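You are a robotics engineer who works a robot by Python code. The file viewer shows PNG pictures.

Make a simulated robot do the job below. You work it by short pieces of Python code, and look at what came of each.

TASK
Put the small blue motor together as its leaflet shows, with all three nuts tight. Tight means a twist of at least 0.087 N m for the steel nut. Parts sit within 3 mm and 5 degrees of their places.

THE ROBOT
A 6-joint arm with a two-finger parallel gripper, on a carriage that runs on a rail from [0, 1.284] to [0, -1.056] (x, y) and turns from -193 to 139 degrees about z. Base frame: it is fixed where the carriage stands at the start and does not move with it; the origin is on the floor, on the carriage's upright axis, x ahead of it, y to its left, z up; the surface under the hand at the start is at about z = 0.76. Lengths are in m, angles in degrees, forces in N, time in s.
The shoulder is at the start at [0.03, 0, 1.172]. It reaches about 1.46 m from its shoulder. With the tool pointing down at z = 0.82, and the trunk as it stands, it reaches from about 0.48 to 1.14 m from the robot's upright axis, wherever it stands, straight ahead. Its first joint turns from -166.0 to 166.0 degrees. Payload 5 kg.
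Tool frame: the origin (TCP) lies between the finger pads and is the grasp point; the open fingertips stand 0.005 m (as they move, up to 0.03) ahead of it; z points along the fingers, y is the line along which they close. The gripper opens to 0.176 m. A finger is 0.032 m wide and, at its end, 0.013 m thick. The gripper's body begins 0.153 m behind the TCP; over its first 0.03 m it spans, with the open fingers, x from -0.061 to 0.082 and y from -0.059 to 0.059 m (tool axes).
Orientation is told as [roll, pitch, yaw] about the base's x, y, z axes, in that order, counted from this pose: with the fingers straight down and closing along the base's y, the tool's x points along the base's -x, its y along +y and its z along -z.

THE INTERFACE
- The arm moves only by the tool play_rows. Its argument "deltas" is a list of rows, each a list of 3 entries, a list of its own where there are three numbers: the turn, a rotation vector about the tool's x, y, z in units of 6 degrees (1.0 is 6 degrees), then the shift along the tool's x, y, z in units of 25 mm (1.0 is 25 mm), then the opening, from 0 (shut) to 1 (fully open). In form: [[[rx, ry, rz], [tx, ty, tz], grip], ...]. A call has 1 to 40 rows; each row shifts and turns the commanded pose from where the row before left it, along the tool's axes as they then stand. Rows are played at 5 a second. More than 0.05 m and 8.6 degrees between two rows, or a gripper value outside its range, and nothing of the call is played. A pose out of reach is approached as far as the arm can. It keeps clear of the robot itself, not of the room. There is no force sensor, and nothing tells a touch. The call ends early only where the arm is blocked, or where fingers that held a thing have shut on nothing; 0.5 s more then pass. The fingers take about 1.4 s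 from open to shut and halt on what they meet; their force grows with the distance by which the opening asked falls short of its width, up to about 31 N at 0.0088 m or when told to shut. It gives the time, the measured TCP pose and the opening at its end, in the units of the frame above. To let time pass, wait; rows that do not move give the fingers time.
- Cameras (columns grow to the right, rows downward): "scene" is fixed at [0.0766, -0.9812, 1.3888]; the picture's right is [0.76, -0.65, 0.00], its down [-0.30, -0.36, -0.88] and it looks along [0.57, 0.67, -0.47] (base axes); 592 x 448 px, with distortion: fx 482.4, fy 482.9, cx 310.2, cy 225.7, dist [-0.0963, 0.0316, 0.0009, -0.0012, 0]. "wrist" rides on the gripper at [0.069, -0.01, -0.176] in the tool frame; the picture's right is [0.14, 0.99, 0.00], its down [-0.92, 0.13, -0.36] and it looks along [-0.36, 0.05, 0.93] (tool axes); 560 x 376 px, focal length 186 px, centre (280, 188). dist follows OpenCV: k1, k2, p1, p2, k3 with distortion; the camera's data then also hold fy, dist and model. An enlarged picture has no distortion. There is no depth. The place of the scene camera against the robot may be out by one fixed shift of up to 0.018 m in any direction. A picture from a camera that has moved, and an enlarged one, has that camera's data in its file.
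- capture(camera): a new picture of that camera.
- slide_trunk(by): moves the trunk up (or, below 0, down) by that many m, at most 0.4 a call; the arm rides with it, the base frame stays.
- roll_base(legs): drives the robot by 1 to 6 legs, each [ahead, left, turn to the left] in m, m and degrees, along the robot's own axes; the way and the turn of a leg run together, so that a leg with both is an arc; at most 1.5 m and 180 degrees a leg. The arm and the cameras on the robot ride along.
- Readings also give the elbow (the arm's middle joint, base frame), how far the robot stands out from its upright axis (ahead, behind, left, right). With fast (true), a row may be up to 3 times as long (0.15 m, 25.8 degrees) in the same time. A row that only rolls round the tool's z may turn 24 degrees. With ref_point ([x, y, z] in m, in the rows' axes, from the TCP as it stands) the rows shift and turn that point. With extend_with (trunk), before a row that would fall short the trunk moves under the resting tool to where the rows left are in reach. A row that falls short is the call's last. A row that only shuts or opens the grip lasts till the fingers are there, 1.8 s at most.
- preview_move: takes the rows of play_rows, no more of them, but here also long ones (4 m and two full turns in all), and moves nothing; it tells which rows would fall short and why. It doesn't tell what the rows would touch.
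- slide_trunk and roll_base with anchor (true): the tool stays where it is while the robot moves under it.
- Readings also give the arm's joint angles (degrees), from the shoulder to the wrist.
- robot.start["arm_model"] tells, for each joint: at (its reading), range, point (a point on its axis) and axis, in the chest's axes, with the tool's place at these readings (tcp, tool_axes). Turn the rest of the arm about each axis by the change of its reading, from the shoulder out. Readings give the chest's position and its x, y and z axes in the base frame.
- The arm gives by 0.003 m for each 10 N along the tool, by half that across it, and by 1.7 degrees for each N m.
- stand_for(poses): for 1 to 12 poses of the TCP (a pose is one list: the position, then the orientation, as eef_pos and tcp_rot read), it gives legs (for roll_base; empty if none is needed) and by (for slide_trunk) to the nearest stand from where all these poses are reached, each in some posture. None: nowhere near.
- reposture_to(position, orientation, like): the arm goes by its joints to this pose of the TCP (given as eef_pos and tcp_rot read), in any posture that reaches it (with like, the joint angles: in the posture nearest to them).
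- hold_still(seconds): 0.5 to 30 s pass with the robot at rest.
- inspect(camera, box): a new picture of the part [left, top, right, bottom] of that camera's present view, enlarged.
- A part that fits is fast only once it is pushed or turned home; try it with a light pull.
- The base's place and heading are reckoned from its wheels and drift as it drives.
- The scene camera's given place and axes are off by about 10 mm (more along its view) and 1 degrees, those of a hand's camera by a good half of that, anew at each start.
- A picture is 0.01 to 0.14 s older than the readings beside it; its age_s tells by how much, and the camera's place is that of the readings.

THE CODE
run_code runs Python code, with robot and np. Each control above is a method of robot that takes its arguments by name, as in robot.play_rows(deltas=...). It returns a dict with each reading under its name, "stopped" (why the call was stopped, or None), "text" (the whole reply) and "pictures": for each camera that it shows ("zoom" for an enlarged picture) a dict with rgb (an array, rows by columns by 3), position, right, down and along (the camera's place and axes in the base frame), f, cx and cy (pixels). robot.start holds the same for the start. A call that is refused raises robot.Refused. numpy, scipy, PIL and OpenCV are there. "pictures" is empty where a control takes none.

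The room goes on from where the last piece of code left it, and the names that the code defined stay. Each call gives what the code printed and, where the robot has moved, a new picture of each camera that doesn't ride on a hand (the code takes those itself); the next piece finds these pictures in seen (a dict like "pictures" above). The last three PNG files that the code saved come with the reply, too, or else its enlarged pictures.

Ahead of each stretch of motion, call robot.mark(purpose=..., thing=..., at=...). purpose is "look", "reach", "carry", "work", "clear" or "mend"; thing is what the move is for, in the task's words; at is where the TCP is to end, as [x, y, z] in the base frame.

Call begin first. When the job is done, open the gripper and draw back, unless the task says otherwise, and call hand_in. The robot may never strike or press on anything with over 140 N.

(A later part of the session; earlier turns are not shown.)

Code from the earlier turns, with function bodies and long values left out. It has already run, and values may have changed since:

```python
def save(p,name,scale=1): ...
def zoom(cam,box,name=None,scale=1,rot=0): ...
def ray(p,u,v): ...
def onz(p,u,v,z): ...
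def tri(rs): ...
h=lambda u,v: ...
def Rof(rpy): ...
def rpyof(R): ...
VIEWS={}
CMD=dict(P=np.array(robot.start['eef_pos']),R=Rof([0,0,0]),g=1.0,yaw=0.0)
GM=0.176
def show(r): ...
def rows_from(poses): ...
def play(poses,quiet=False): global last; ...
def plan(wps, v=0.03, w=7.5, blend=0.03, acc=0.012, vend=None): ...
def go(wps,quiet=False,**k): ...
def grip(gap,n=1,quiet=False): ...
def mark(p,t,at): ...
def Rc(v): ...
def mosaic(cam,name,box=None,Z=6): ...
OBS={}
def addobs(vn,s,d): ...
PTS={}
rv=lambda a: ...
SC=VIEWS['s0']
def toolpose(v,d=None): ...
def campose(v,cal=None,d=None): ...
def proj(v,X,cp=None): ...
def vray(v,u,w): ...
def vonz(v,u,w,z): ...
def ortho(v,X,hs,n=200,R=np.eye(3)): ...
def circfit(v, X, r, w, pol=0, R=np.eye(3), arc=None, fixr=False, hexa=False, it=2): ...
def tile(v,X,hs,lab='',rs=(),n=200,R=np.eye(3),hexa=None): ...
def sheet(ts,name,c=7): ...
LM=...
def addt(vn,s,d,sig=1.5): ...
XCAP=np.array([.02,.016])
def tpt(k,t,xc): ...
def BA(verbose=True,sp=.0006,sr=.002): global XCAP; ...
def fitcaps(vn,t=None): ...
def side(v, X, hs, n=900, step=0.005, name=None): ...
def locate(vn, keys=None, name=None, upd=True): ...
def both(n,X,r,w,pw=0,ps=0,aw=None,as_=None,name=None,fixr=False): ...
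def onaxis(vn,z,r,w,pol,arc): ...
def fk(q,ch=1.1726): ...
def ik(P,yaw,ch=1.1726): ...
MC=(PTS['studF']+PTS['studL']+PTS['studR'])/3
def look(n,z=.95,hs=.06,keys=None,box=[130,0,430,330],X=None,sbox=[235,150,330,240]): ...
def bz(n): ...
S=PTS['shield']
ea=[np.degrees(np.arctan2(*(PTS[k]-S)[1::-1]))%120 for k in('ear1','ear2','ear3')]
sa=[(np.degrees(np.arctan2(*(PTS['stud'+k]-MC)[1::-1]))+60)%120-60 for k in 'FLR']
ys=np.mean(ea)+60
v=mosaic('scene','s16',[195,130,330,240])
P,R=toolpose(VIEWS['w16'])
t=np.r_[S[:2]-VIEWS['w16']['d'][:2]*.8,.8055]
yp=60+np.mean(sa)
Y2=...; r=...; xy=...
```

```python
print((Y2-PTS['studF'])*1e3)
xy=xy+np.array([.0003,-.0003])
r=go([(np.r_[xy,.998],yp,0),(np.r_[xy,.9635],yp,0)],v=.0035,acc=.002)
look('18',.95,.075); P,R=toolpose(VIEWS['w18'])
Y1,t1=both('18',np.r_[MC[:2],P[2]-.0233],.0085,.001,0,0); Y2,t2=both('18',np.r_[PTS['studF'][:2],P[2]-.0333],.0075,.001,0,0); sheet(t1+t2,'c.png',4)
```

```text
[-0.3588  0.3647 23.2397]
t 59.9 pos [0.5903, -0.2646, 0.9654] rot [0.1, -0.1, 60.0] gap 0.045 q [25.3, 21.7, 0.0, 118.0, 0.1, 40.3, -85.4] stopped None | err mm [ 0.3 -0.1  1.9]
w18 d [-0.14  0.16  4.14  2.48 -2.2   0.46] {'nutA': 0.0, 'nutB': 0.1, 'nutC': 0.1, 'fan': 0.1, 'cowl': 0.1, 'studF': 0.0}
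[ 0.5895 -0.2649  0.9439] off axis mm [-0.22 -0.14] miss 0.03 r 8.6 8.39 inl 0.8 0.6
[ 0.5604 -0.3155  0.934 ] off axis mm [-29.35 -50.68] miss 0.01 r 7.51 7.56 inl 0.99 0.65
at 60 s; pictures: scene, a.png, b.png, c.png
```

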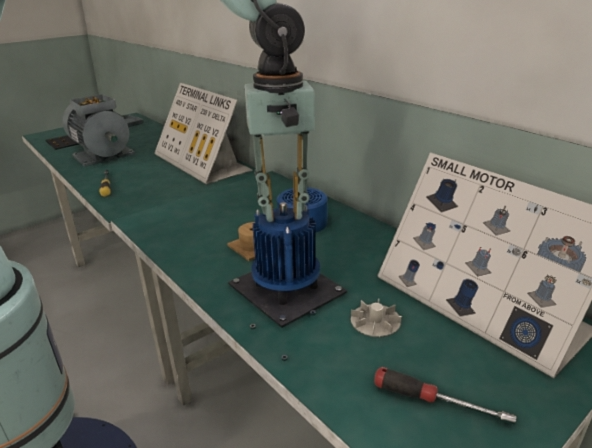

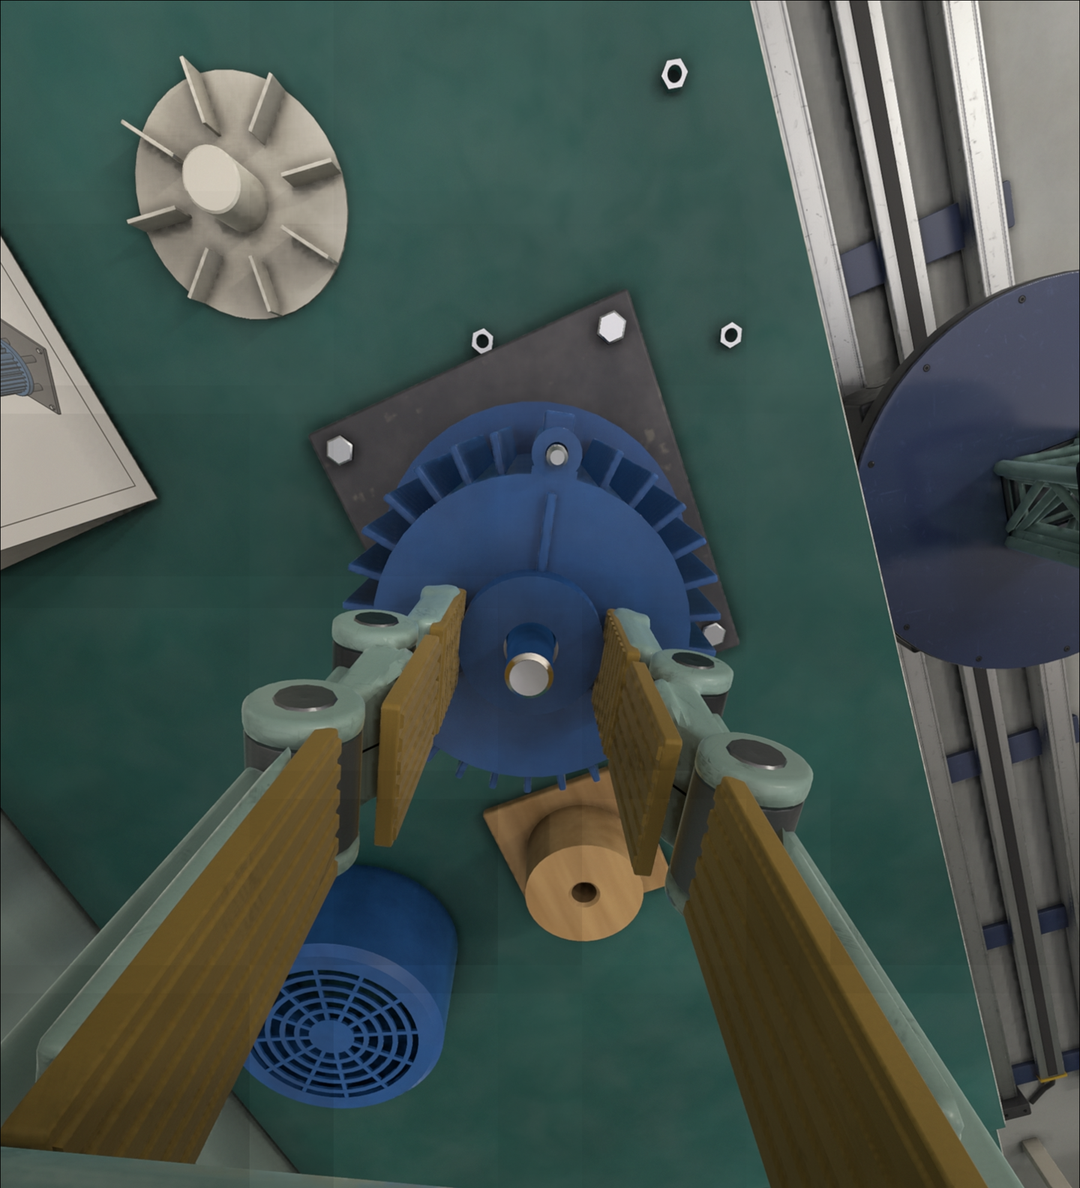

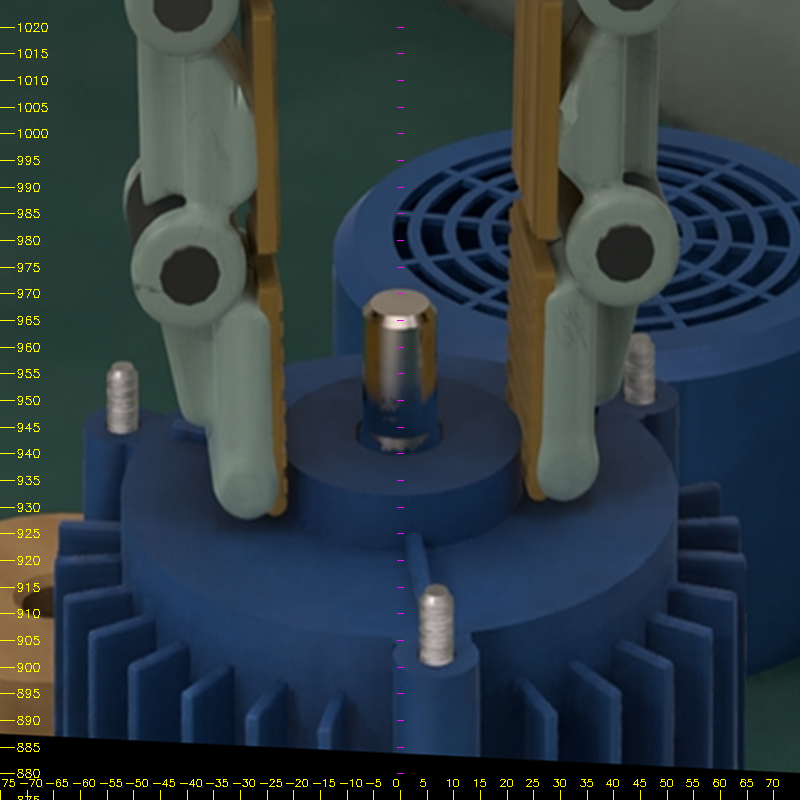

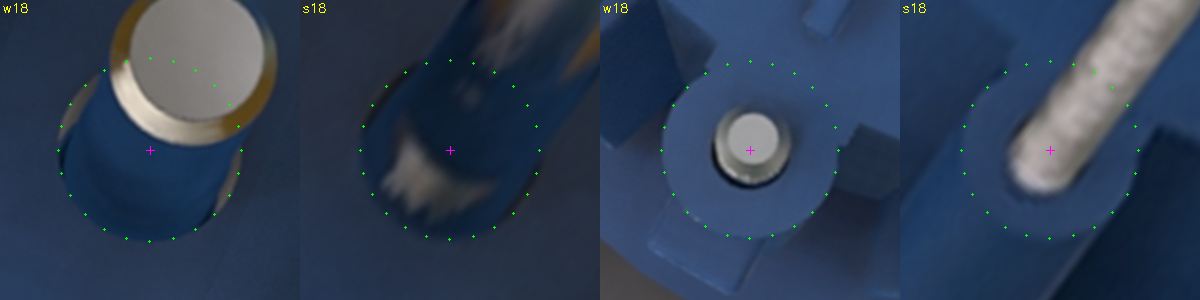

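```python
NA={}
for k in('nutA','nutB','nutC'):
    a=[circfit(VIEWS[n],PTS[k],.0054,.0011,-1,hexa=True) for n in('w18','w15','w11','w2')]
    NA[k]=a[0]['ph']; print(k,PTS[k],[(round(f['ph'],1),round(f['r']*1e3,2)) for f in a])
def caps(n):
    v=VIEWS['s'+n]; P,R=toolpose(VIEWS['w'+n]); g=v['gap']; out=[]
    for s in(1,-1):
        z=-.015-((g/2+.0194)-.0452)**2/.162
        f=circfit(v,P+R@np.array([XCAP[0],s*(g/2+.018),z]),.00547,.0015,1,R[:,[1,2,0]]); out.append(R.T@(f['X']-P))
    return g,np.round(np.array(out)*1e3,2).tolist()
for n in('3','4','5','6','7','9','13','17'): print(n,caps(n))
P,R=toolpose(VIEWS['w5']); side(VIEWS['s5'],P+R@[.0155,0,.02],.02,800,.001,'a.png'); print(P)
sheet([tile(VIEWS['w18'],PTS['nutC'],.02,'',[],500),tile(VIEWS['w18'],np.r_[PTS['nutC'][:2],.767],.02,'',[],500),side(VIEWS['s0'],PTS['nutA'],.012,500,.001),side(VIEWS['s0'],PTS['nutC'],.012,500,.001)],'b.png',2)
zoom('scene',[230,70,330,150],'c.png',2);
```

```text
nutA [ 0.4519 -0.4365  0.7643] [(np.float64(16.0), np.float64(5.13)), (np.float64(16.0), np.float64(5.14)), (np.float64(15.9), np.float64(5.13)), (np.float64(16.2), np.float64(5.19))]
nutB [ 0.4579 -0.3254  0.7643] [(np.float64(38.2), np.float64(5.14)), (np.float64(38.4), np.float64(5.14)), (np.float64(37.1), np.float64(5.15)), (np.float64(37.8), np.float64(5.19))]
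nutC [ 0.5757 -0.3706  0.7643] [(np.float64(28.9), np.float64(5.14)), (np.float64(28.5), np.float64(5.15)), (np.float64(28.7), np.float64(5.16)), (np.float64(29.0), np.float64(5.17))]
3 (0.0489, [[16.87, 42.58, -15.29], [16.87, -42.57, -15.25]])
4 (0.029, [[16.87, 32.71, -16.09], [16.87, -32.2, -16.16]])
5 (0.0145, [[16.87, 25.17, -17.02], [16.87, -25.12, -17.01]])
6 (0.0145, [[16.87, 25.18, -17.15], [16.87, -25.06, -17.12]])
7 (0.0145, [[16.87, 25.21, -17.11], [16.87, -25.03, -17.07]])
9 (0.0349, [[16.87, 35.13, -15.71], [16.87, -34.96, -15.7]])
13 (0.0349, [[16.87, 35.15, -15.69], [16.87, -34.96, -15.69]])
17 (0.045, [[16.87, 40.44, -15.41], [16.87, -40.21, -15.33]])
[ 0.5889 -0.2659  1.1257]
at 60 s; pictures: a.png, b.png, c.png
```

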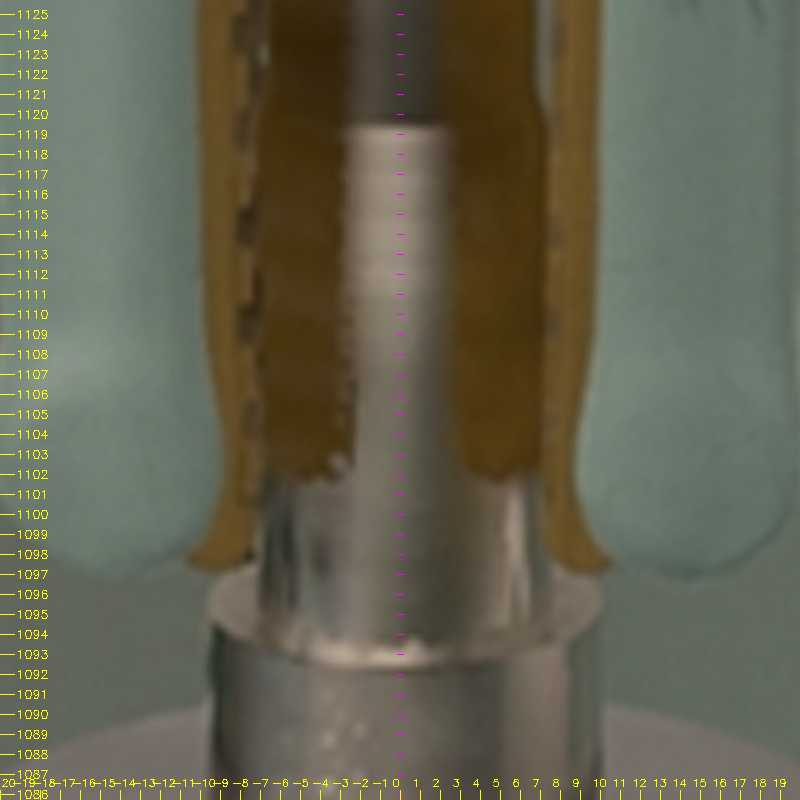

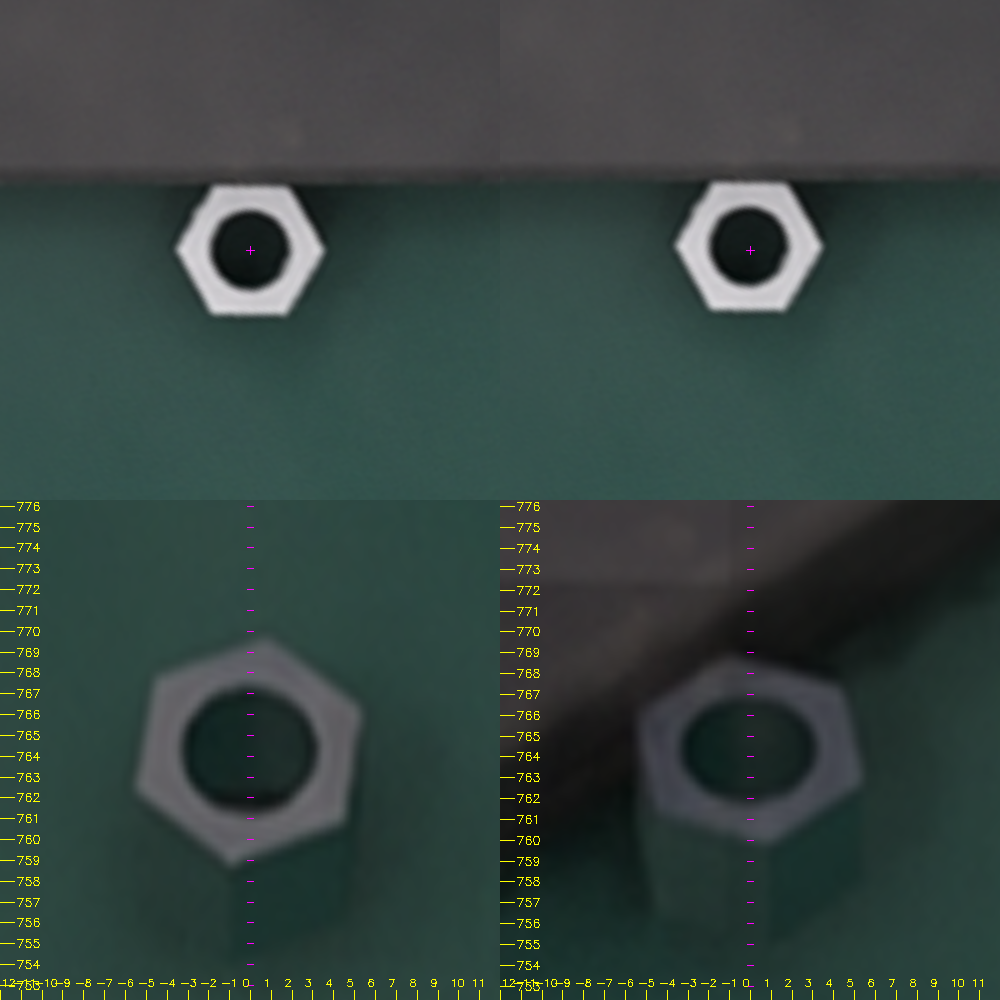

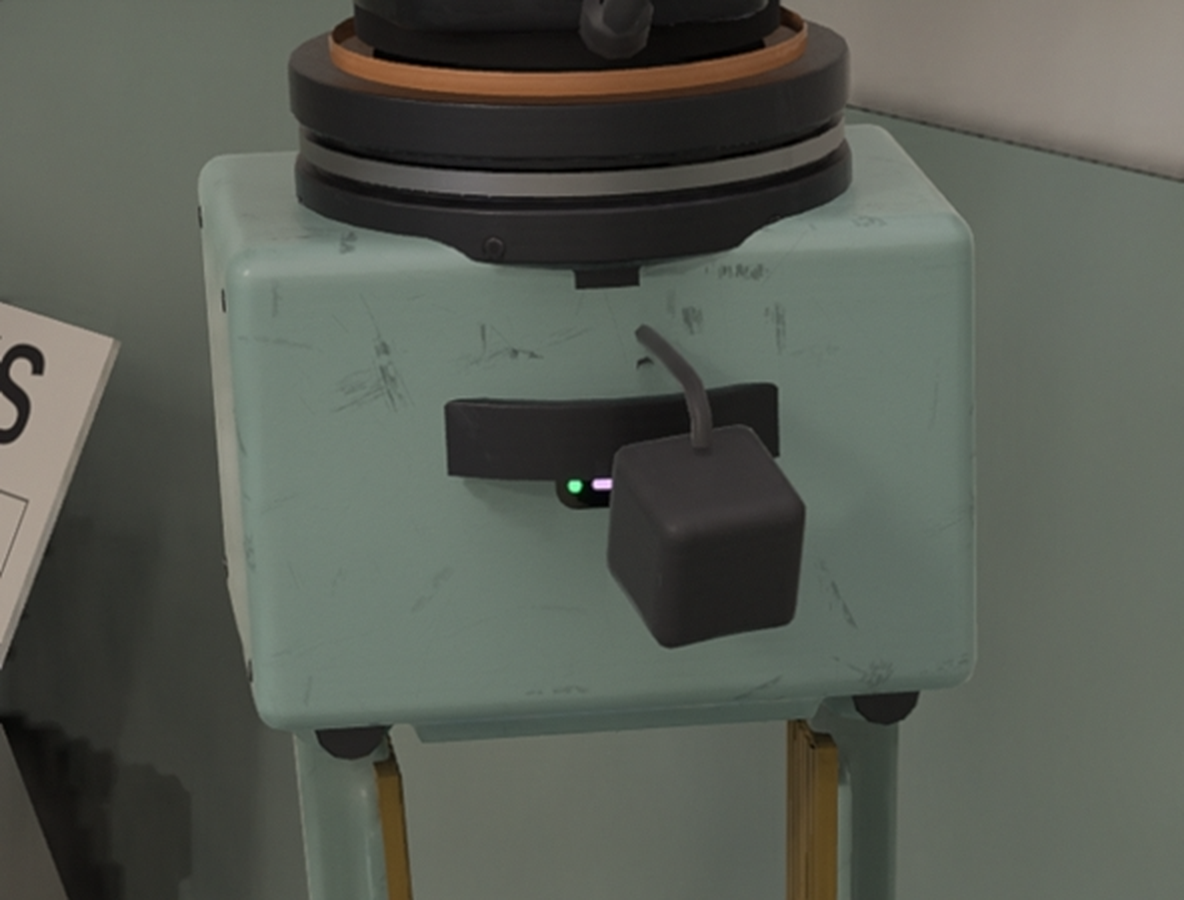

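```python
mark('clear','end shield',np.r_[xy,1.02])
r=go([(np.r_[xy,.967],yp,.056)],quiet=True,acc=.003)
N=PTS['nutA']; yn=46.
mark('reach','first nut',np.r_[N[:2],.789])
r=go([(np.r_[xy,1.025],yp,.056),([.49,-.40,1.01],52,.035),(np.r_[N[:2],.9],yn,.02),(np.r_[N[:2],.802],yn,.02)],v=.035,blend=.035)
look('19',.775,.03,['nutA','nutB','nutC','fan'],[60,100,430,330],N,[245,290,345,365])
P,R=toolpose(VIEWS['w19']); print(R.T@(N-P)); print(caps('19'))
```

```text
t 64.1 pos [0.4519, -0.437, 0.799] rot [-0.1, -0.1, 45.8] gap 0.0198 q [46.0, 33.8, 0.0, 125.5, 0.3, 20.6, -92.1] stopped None | err mm [ 0.  -0.5 -3. ]
w19 d [-0.69 -0.7  -1.49 -0.14  0.23 -1.03] {'nutA': 0.0, 'nutC': 0.0, 'fan': 0.0}
[-0.001  -0.      0.0362]
(0.0198, [[16.87, 28.2, -16.09], [16.87, -27.77, -16.15]])
at 64 s; pictures: scene, a.png, b.png
```

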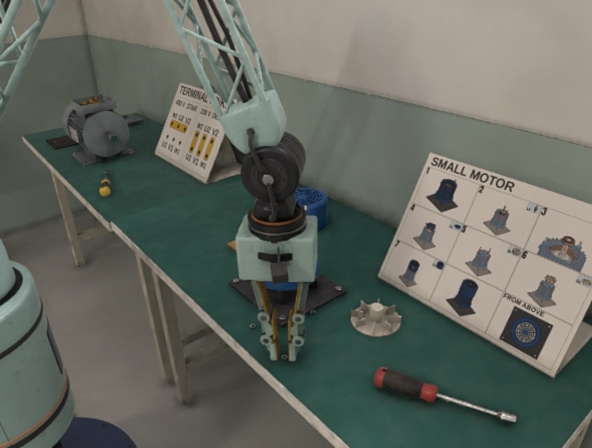

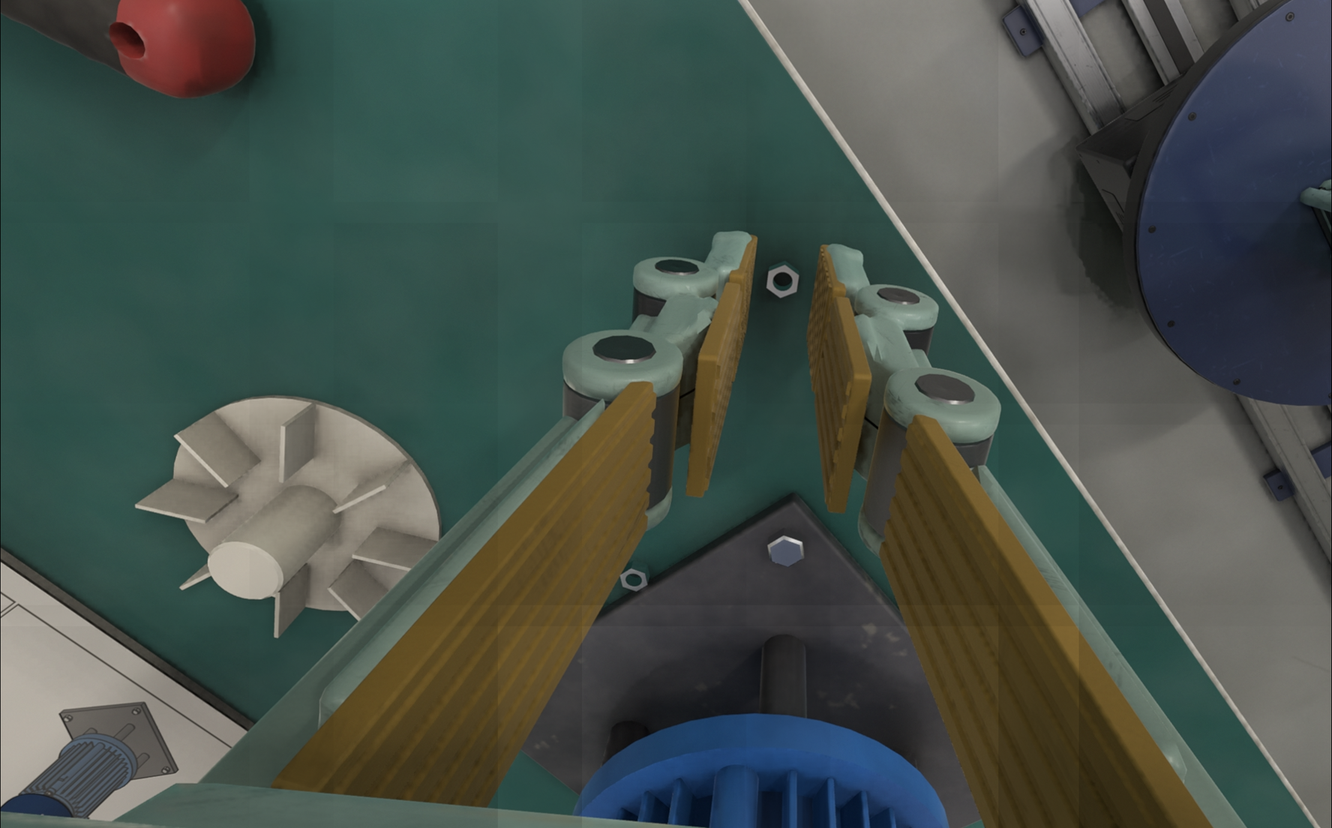

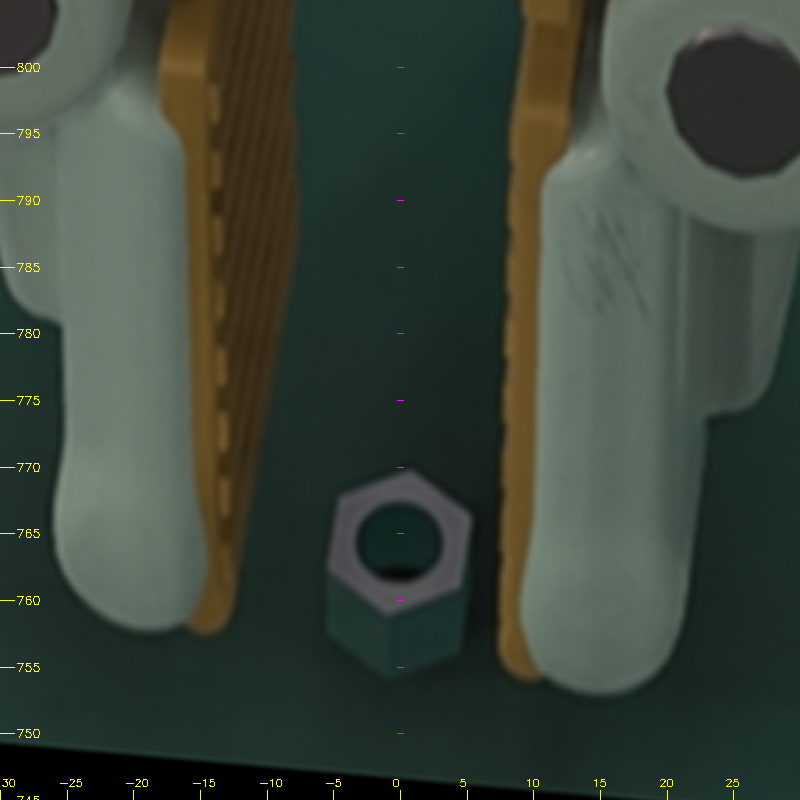

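```python
def held(n,z=.0248,x=0):
    v=VIEWS['w'+n]; P,R=toolpose(v); Rr=R@np.diag([1,-1,-1.])
    f=circfit(v,P+R@[x,0,z],.0033,.0014,0,Rr); g=circfit(v,f['X'],.0054,.001,0,Rr,hexa=True)
    print('nut in tool',np.round(1e3*R.T@(f['X']-P),2),np.round(1e3*R.T@(g['X']-P),2),'r',round(f['r']*1e3,2),round(g['r']*1e3,2),'ph',round(g['ph'],1)); return tile(v,f['X'],.02,'',[],500,Rr)
def quick(n): return mosaic('wrist','w'+n,[232,150,325,212])
t=CMD['P']+np.array([.0006,.0006,-.0113])
r=go([(t,yn,.017)],v=.005,acc=.003)
r=grip(0)
quick('20'); t0=held('20')
if .007<r['finger_gap']<.0112:
    ST=PTS['studR']; mark('carry','first nut',np.r_[ST[:2],.975])
    r=go([(np.r_[t[:2],.88],yn,0),([.52,-.39,1.01],50,0),(np.r_[ST[0]-.01,ST[1]-.03,1.01],53,0),(np.r_[ST[:2],.998],53,0),(np.r_[ST[:2],.982],53,0)],blend=.035)
    KEYS=['nutB','nutC','fan','cowl','wood','studF','studL']
    look('21',.95,.025,X=ST); sheet([t0,held('21')],'c.png',2)
```

```text
t 65.2 pos [0.4522, -0.4358, 0.7891] rot [-0.1, -0.1, 45.8] gap 0.0168 q [45.9, 34.8, 0.0, 125.7, 0.3, 19.3, -92.0] stopped None | err mm [-0.3  0.1 -1.6]
t 65.8 pos [0.452, -0.4358, 0.7894] rot [-0.1, -0.1, 45.8] gap 0.0101 q [45.9, 34.8, 0.0, 125.8, 0.3, 19.4, -92.1] stopped None | err mm [-0.5  0.1 -1.3]
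nut in tool [ 0.38  0.   24.8 ] [ 0.38 -0.05 24.8 ] r 3.26 5.07 ph 30.5
t 69.7 pos [0.6473, -0.2658, 0.9809] rot [-0.2, -0.1, 53.0] gap 0.0101 q [23.3, 24.4, 0.0, 111.0, 0.1, 44.4, -76.5] stopped None | err mm [-0.7 -1.2 -1.1]
w21 d [-0.77 -1.02 -1.23  0.98 -5.33  2.19] {'nutB': 0.1, 'nutC': 0.0, 'fan': 0.1, 'cowl': 0.1, 'studF': 0.3, 'studL': 0.4}
nut in tool [ 0.37  0.02 24.8 ] [ 0.35 -0.01 24.8 ] r 3.3 5.05 ph 30.5
at 70 s; pictures: scene, a.png, b.png, c.png
```

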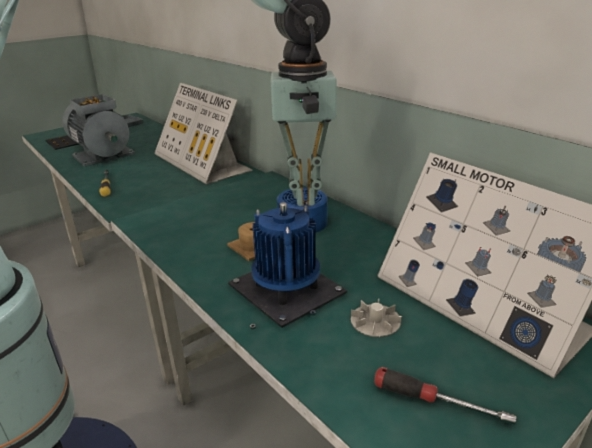

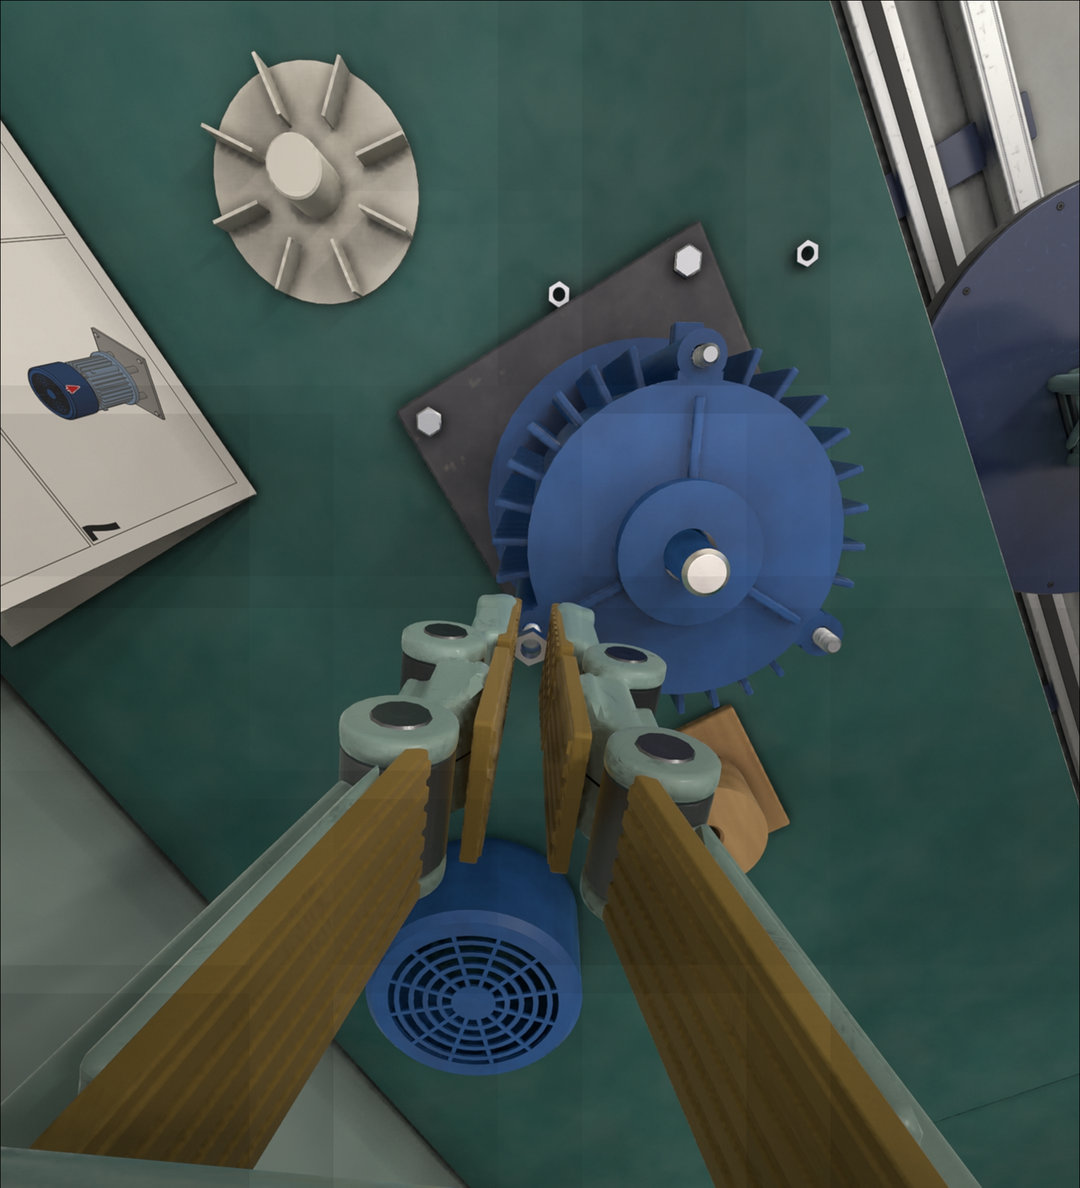

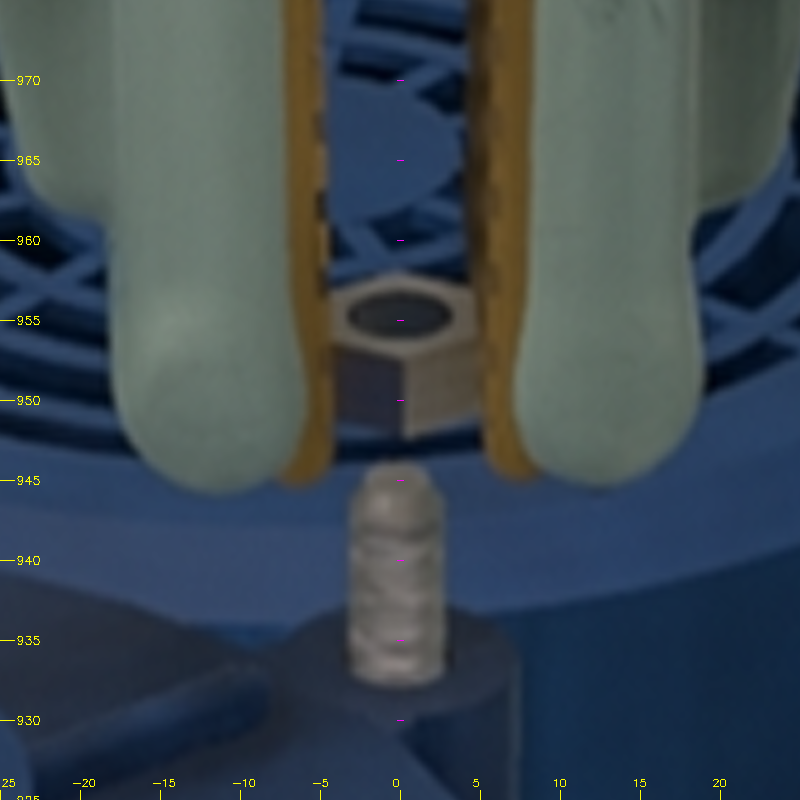

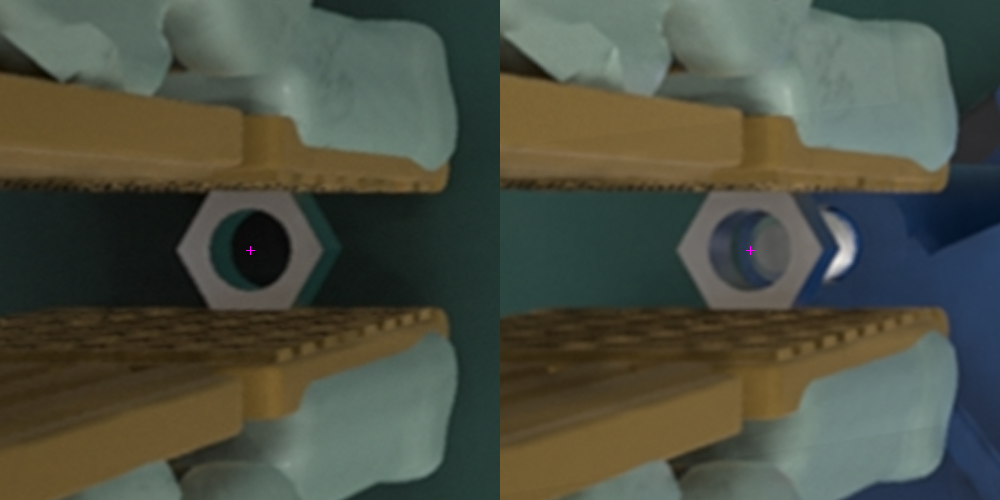

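```python
for n,ks in(('9',['shield','ear2','ear3','nutA','nutB','nutC','fan','studF','cowl']),('17',['nutA','nutB','nutC','fan','cowl','studF']),('19',['nutA','nutC','fan']),('21',KEYS)):
    locate('w'+n,ks)
for vn,k in(('w3','studR'),('w3','studL'),('w3','studF'),('w4','studR'),('w4','studL'),('w5','studR'),('w2','studL'),('w2','studF')):
    f=circfit(VIEWS[vn],PTS[k],.002,.0006,-1); print(vn,k,np.round((f['X']-PTS[k])*1e3,2),round(f['r']*1e3,2),f['inl'])
    if f['inl']>.8: OBS[vn,k]=(*f['uv'],.5)
BA(); MC=(PTS['studF']+PTS['studL']+PTS['studR'])/3; ST=PTS['studR']
Y,t1=both('21',np.r_[ST[0]-.001,ST[1]-.001,.956],.0033,.001,0,1); sheet(t1,'c.png',2)
P,R=toolpose(VIEWS['w21']); print('nut-stud',(Y-ST)*1e3,'in tool',R.T@(Y-P)*1e3)
```

```text
w9 d [ 0.3  -1.   -1.07 -2.6  -1.55 -2.16] {'shield': 0.1, 'ear2': 0.0, 'ear3': 0.2, 'nutA': 0.0, 'nutB': 0.1, 'nutC': 0.0, 'fan': 0.1, 'studF': 0.1, 'cowl': 0.2}
w17 d [ 0.22  0.5  -1.32 -2.66  0.87  1.04] {'nutA': 0.1, 'nutB': 0.0, 'nutC': 0.0, 'fan': 0.1, 'cowl': 0.1, 'studF': 0.1}
w19 d [-0.7  -0.7  -1.49 -0.1   0.3  -1.09] {'nutA': 0.0, 'nutC': 0.1, 'fan': 0.0}
w21 d [-0.78 -1.03 -1.24  0.99 -5.35  2.19] {'nutB': 0.1, 'nutC': 0.0, 'fan': 0.0, 'cowl': 0.1, 'studF': 0.3, 'studL': 0.3}
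w3 studR [-0.09 -0.06  0.  ] 2.04 0.9339622641509434
w3 studL [-0.04  0.    0.  ] 2.04 1.0
w3 studF [0.04 0.07 0.  ] 2.04 1.0
w4 studR [-0.22 -0.12  0.  ] 2.04 0.9574468085106383
w4 studL [ 0.05 -0.14  0.  ] 2.04 1.0
w5 studR [-0.16 -0.04  0.  ] 2.06 1.0
w2 studL [-0.06 -0.03  0.  ] 2.04 0.99
w2 studF [ 0.05 -0.05  0.  ] 2.03 1.0
cost 75.57091318171146 313 [0.0169 0.0154] {'1': array([ 0.0751, -0.0711,  0.0739, -0.021 ,  0.0564,  0.0237]), '2': array([ 0.0549, -0.0661,  0.0537, -0.0161,  0.0361,  0.0283]), '3': array([ 0.0438, -0.0655,  0.0426, -0.0155,  0.0249,  0.0293]), '8': array([ 0.0454, -0.0654,  0.0441, -0.0154,  0.0264,  0.0284])}
ct [ 0.0748  4.2808 -0.001 ] +- [0.2554 0.0862 0.2   ]
cr [ 1.8713 -0.7004  4.1968] +- [0.4648 0.7608 0.3848]
st [-7.9292  7.5621 -6.4335] +- [0.7602 0.7744 0.7038]
sr [7.6439 7.9413 6.6509] +- [0.6233 0.7356 0.6269]
w0 [-0.04  0.06  0.32 -0.08 -1.95  1.47]
w1 [ 0.51  1.49 -1.01 -1.41 -1.85 -3.13]
w16 [-0.14  0.82  0.32  0.36 -0.08  0.96]
w17 [ 0.3   0.6  -0.8  -2.4   1.39  0.94]
w19 [-0.6  -0.46 -0.53  0.04  1.09 -0.93]
w2 [ 1.18  1.29  0.72 -1.88  1.83  5.2 ]
w21 [-0.75 -0.92 -0.75  1.12 -4.74  2.22]
w3 [-0.14 -0.83  1.24  0.5   0.61 -1.71]
w4 [-0.29 -0.95  0.56 -3.23 -0.33 -2.38]
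w5 [ 0.04 -0.07  0.97  1.09  1.42 -0.15]
w6 [ 0.15 -0.05 -0.84  1.53  0.74 -0.05]
w7 [ 0.36 -0.11  6.59  2.   -1.17 -0.07]
w8 [-0.26  0.25  0.42  2.82  0.34 -2.33]
w9 [ 0.39 -0.87 -0.58 -2.48 -1.05 -2.22]
bear [0.5597 0.0428 0.7715] [0.3 0.5 0.6] {}
bolt1 [ 0.5137 -0.351   0.7741] [0.3 0.3 0.5] {}
bolt2 [ 0.5136 -0.179   0.7742] [0.3 0.4 0.5] {}
bolt3 [ 0.6661 -0.3508  0.7742] [0.4 0.4 0.5] {}
cowl [ 0.8171 -0.0433  0.8399] [0.5 0.5 0.6] {}
ear1 [0.709  0.2389 0.7737] [0.4 0.7 0.6] {}
ear2 [0.8093 0.2323 0.7737] [0.5 0.7 0.6] {}
ear3 [0.7535 0.1488 0.7737] [0.4 0.5 0.6] {}
fan [ 0.6578 -0.4692  0.7947] [0.3 0.3 0.5] {}
nutA [ 0.452  -0.4362  0.7653] [0.3 0.3 0.5] {}
nutB [ 0.458  -0.3253  0.7653] [0.3 0.3 0.5] {}
nutC [ 0.5756 -0.3704  0.7653] [0.3 0.3 0.5] {}
rim [ 0.5897 -0.2647  0.9281] [0.3 0.3 0.4] {}
shaft [ 0.5396 -0.1178  0.9507] [0.3 0.4 0.5] {}
shield [0.7574 0.2068 0.7837] [0.4 0.6 0.7] {}
studF [ 0.5607 -0.315   0.9458] [0.2 0.3 0.4] {}
studL [ 0.5606 -0.2145  0.9458] [0.2 0.3 0.4] {}
studR [ 0.6478 -0.2647  0.9459] [0.3 0.3 0.4] {}
wood [ 0.6395 -0.0647  0.8132] [0.3 0.4 0.6] {}
[ 0.647  -0.2658  0.9567] off axis mm [57.32 -1.06] miss 0.1 r 3.3 3.26 inl 0.98 0.88
nut-stud [-0.7731 -1.1199 10.8055] in tool [ 0.3871  0.0985 24.5838]
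at 70 s; pictures: c.png
```

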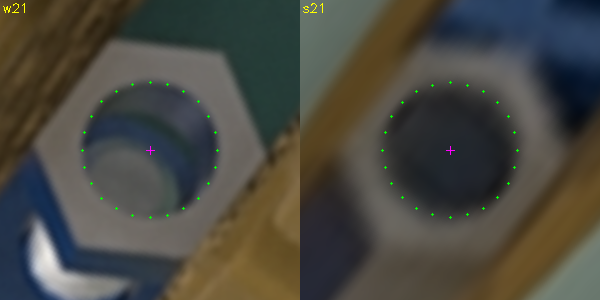

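```python
NT=np.array([.00039,0,.0246])
def nlook(n,scene=True,keys=None,pic=False):
    v=mosaic('wrist','w'+n,[100,0,460,340]); locate('w'+n,keys or KEYS,upd=False)
    if pic: save(v,'a.png',.5)
    P,R=toolpose(v); t=held(n,NT[2],NT[0]); print('held nut top - stud top',np.round(1e3*(P+R@NT-ST),2),'tool axis - stud',np.round(1e3*(P+R@[0,0,NT[2]]-ST)[:2],2))
    ts=[t]
    if scene:
        uv=proj(SC,ST)/6+[185,175]; s=mosaic('scene','s'+n,[int(uv[0])-45,int(uv[1])-45,int(uv[0])+45,int(uv[1])+25]); ts.append(side(s,ST,.02,500,.002))
    sheet(ts,'b.png',2)
xy=CMD['P'][:2]+[.0008,.0008]
r=go([(np.r_[xy,.979],53,0),(np.r_[xy,.9738],53,0)],v=.002,acc=.001)
nlook('22')
```

```text
t 71.0 pos [0.6483, -0.2644, 0.9724] rot [-0.1, -0.1, 53.1] gap 0.0101 q [23.1, 24.8, 0.0, 111.3, 0.0, 43.8, -76.1] stopped None | err mm [-0.5 -0.6 -1.4]
w22 d [-0.28  0.32  0.52 -0.36 -3.67  2.15] {'nutB': 0.1, 'nutC': 0.1, 'fan': 0.1, 'studF': 0.1, 'studL': 0.0}
nut in tool [ 0.38  0.   24.6 ] [ 0.37 -0.   24.6 ] r 3.28 5.06 ph 29.7
held nut top - stud top [0.55 0.82 3.86] tool axis - stud [0.78 1.13]
at 71 s; pictures: scene, b.png
```

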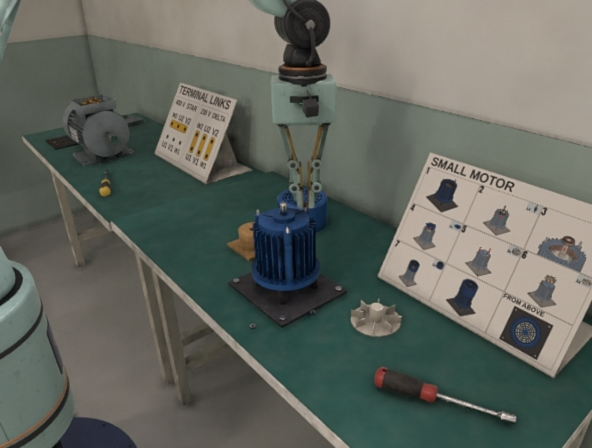

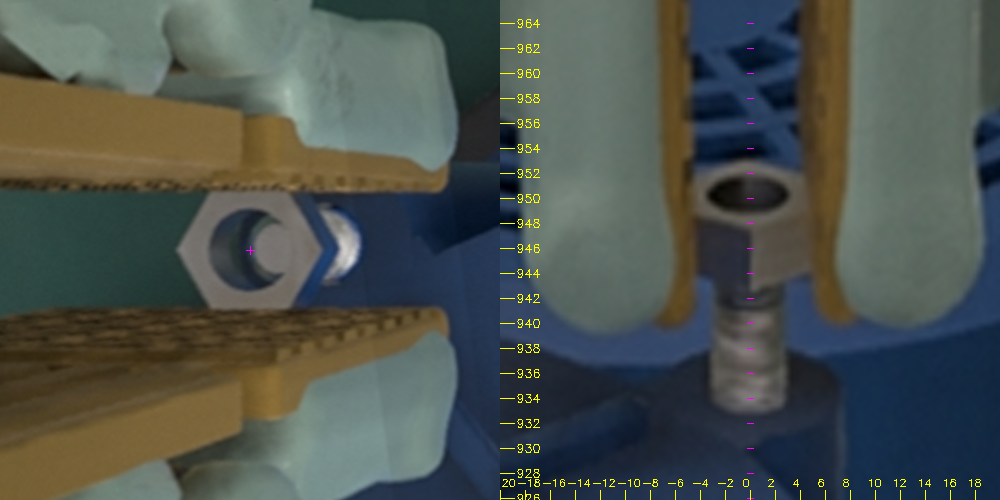

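```python
xy=ST[:2]+[.0003,.0001]
mark('work','first nut',np.r_[ST[:2],.965])
r=go([(np.r_[xy,.9733],53,0)],v=.002,acc=.001)
nlook('23')
```

```text
t 71.7 pos [0.6489, -0.2644, 0.972] rot [0.0, -0.1, 53.1] gap 0.0101 q [23.1, 24.9, 0.0, 111.3, 0.0, 43.7, -76.2] stopped None | err mm [ 0.8  0.2 -1.3]
w23 d [ 0.27  0.84 -0.24 -0.02 -3.47  2.4 ] {'nutB': 0.0, 'nutC': 0.1, 'fan': 0.1, 'studF': 0.1, 'studL': 0.1}
nut in tool [ 0.35 -0.   24.6 ] [ 0.37  0.   24.6 ] r 3.27 5.06 ph 29.6
held nut top - stud top [0.42 0.63 2.6 ] tool axis - stud [0.65 0.94]
at 72 s; pictures: scene, b.png
```

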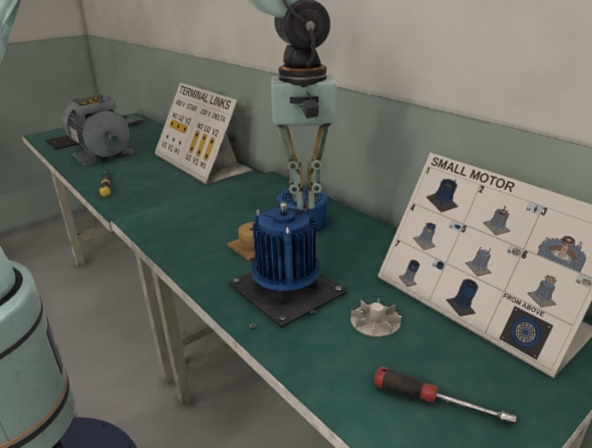

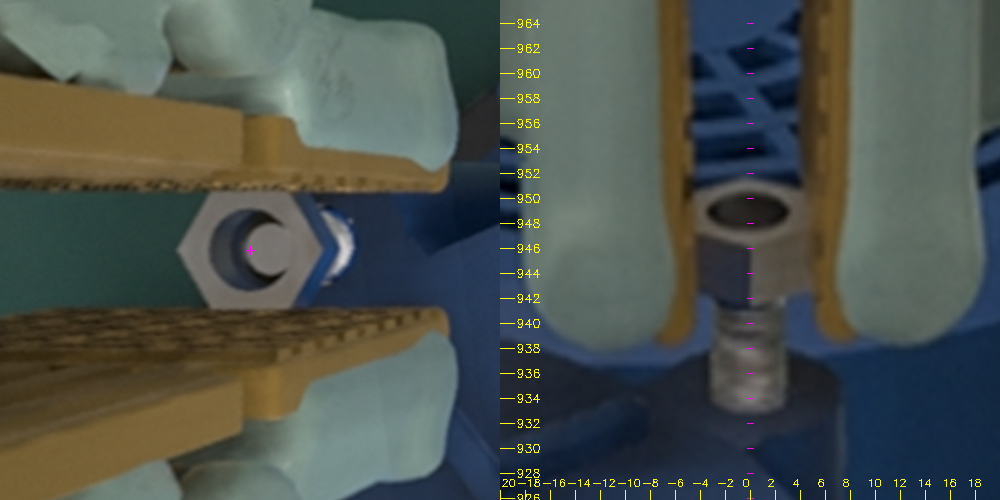

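```python
def studrel(n):
    v=VIEWS['w'+n]; f=circfit(v,ST,.00204,.0006,0); P,R=toolpose(v); print('stud seen-known',np.round((f['X']-ST)[:2]*1e3,2),round(f['inl'],2),'in tool',np.round(1e3*R.T@(f['X']-P),2))
studrel('23')
def turn_poses(P,y0,y1,g,step=23.5):
    n=int(np.ceil(abs(y1-y0)/step))+1; w=np.ones(n); w[0]=w[-1]=.5
    return [(np.array(P,float),Rof([0,0,y]),g/GM) for y in y0+(y1-y0)*np.cumsum(w)/w.sum()]
P=np.r_[ST[:2]+[.0001,-.0001],.9717]
r=play([(P,CMD['R'],0)]+turn_poses(P,53,-187,0)); CMD['yaw']=-187
KEYS=['nutB','nutC','fan','cowl','wood','studF','studL']
nlook('24',pic=True); studrel('24')
```

```text
stud seen-known [-0.01  0.04] 0.99 in tool [ 1.13 -0.   27.2 ]
t 75.2 pos [0.6476, -0.2654, 0.9697] rot [0.3, 0.0, 173.0] gap 0.0101 q [23.1, 25.0, 0.0, 111.5, -0.4, 43.5, 164.2] stopped None | err mm [-0.3 -0.6 -2. ]
w24 d [-0.51 -0.14 -0.52 -2.32  0.22  3.3 ] {'nutC': 0.3, 'fan': 0.4, 'cowl': 0.3, 'studL': 0.6}
nut in tool [ 0.43 -0.01 24.6 ] [ 0.38 -0.   24.6 ] r 3.25 5.06 ph 30.3
held nut top - stud top [-0.03 -0.34  0.72] tool axis - stud [-0.42 -0.29]
stud seen-known [ 0.13 -0.15] 0.73 in tool [ 0.52 -0.21 25.32]
at 75 s; pictures: scene, a.png, b.png
```

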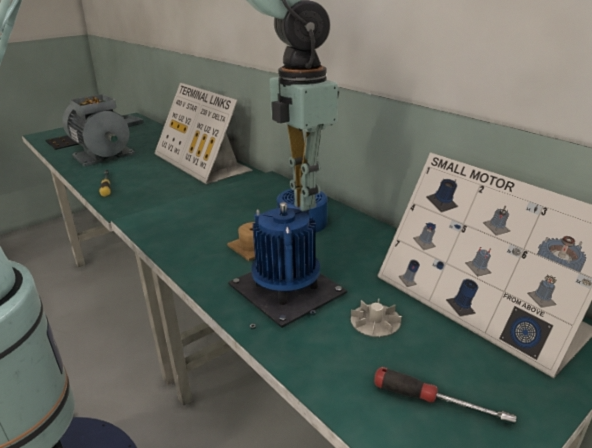

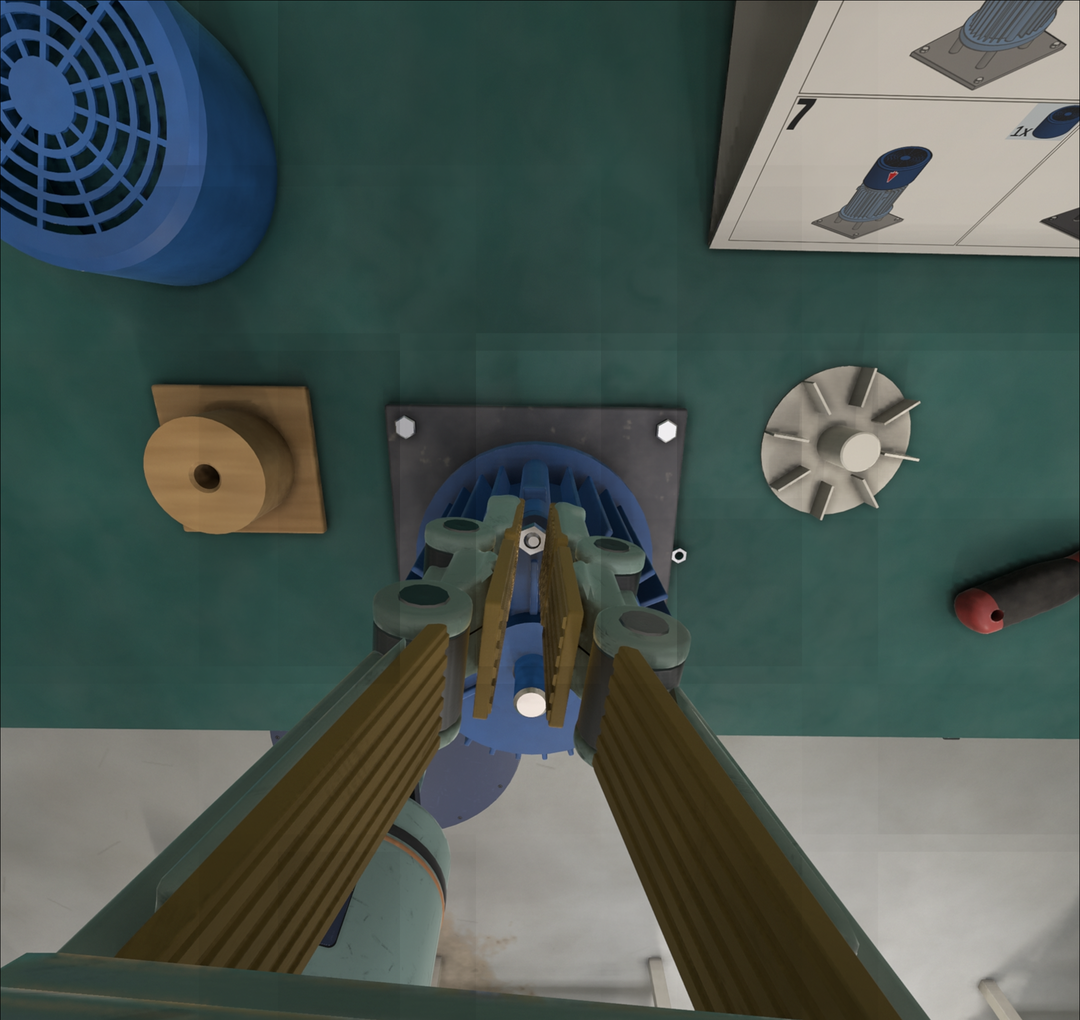

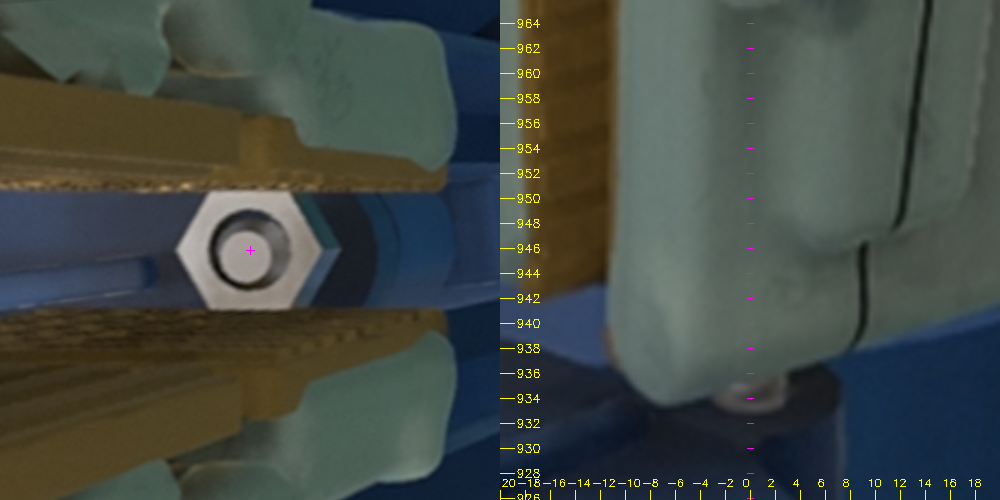

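```python
f=circfit(VIEWS['w24'],PTS['wood'],.0362,.002,(-1,0,0)); print(f['r'],f['inl']); LM['wood']=(f['r'],.0015,(-1,0,0))
P=np.r_[ST[:2]+[.0002,0],.9697]
r=play([(P+[0,0,.001],CMD['R'],0),(P,CMD['R'],0)])
nlook('25'); studrel('25')
def closeup(n,hs=.009,z=None):
    v=VIEWS['w'+n]; P,R=toolpose(v); return tile(v,P+R@[0,0,z or NT[2]],hs,n,[],400,R@np.diag([1,-1,-1.]))
sheet([closeup(n) for n in('23','24','25')],'c.png',3)
```

```text
0.03611265632225998 0.9487179487179487
t 75.9 pos [0.6476, -0.2643, 0.9665] rot [0.0, 0.1, 173.0] gap 0.0101 q [23.2, 25.2, 0.0, 111.5, -0.2, 43.3, 163.8] stopped None | err mm [-0.4  0.4 -3.2]
w25 d [-1.08 -0.68 -1.24  0.11 -1.74  2.86] {'nutB': 0.5, 'nutC': 0.2, 'fan': 0.5, 'cowl': 0.7, 'wood': 0.5, 'studL': 1.9}
nut in tool [ 0.18  0.02 24.6 ] [ 0.15  0.   24.6 ] r 3.3 5.05 ph 30.4
held nut top - stud top [-0.45 -0.72 -2.  ] tool axis - stud [-0.83 -0.67]
stud seen-known [ 0.07 -0.08] 0.79 in tool [ 0.83 -0.69 22.6 ]
at 76 s; pictures: scene, b.png, c.png
```

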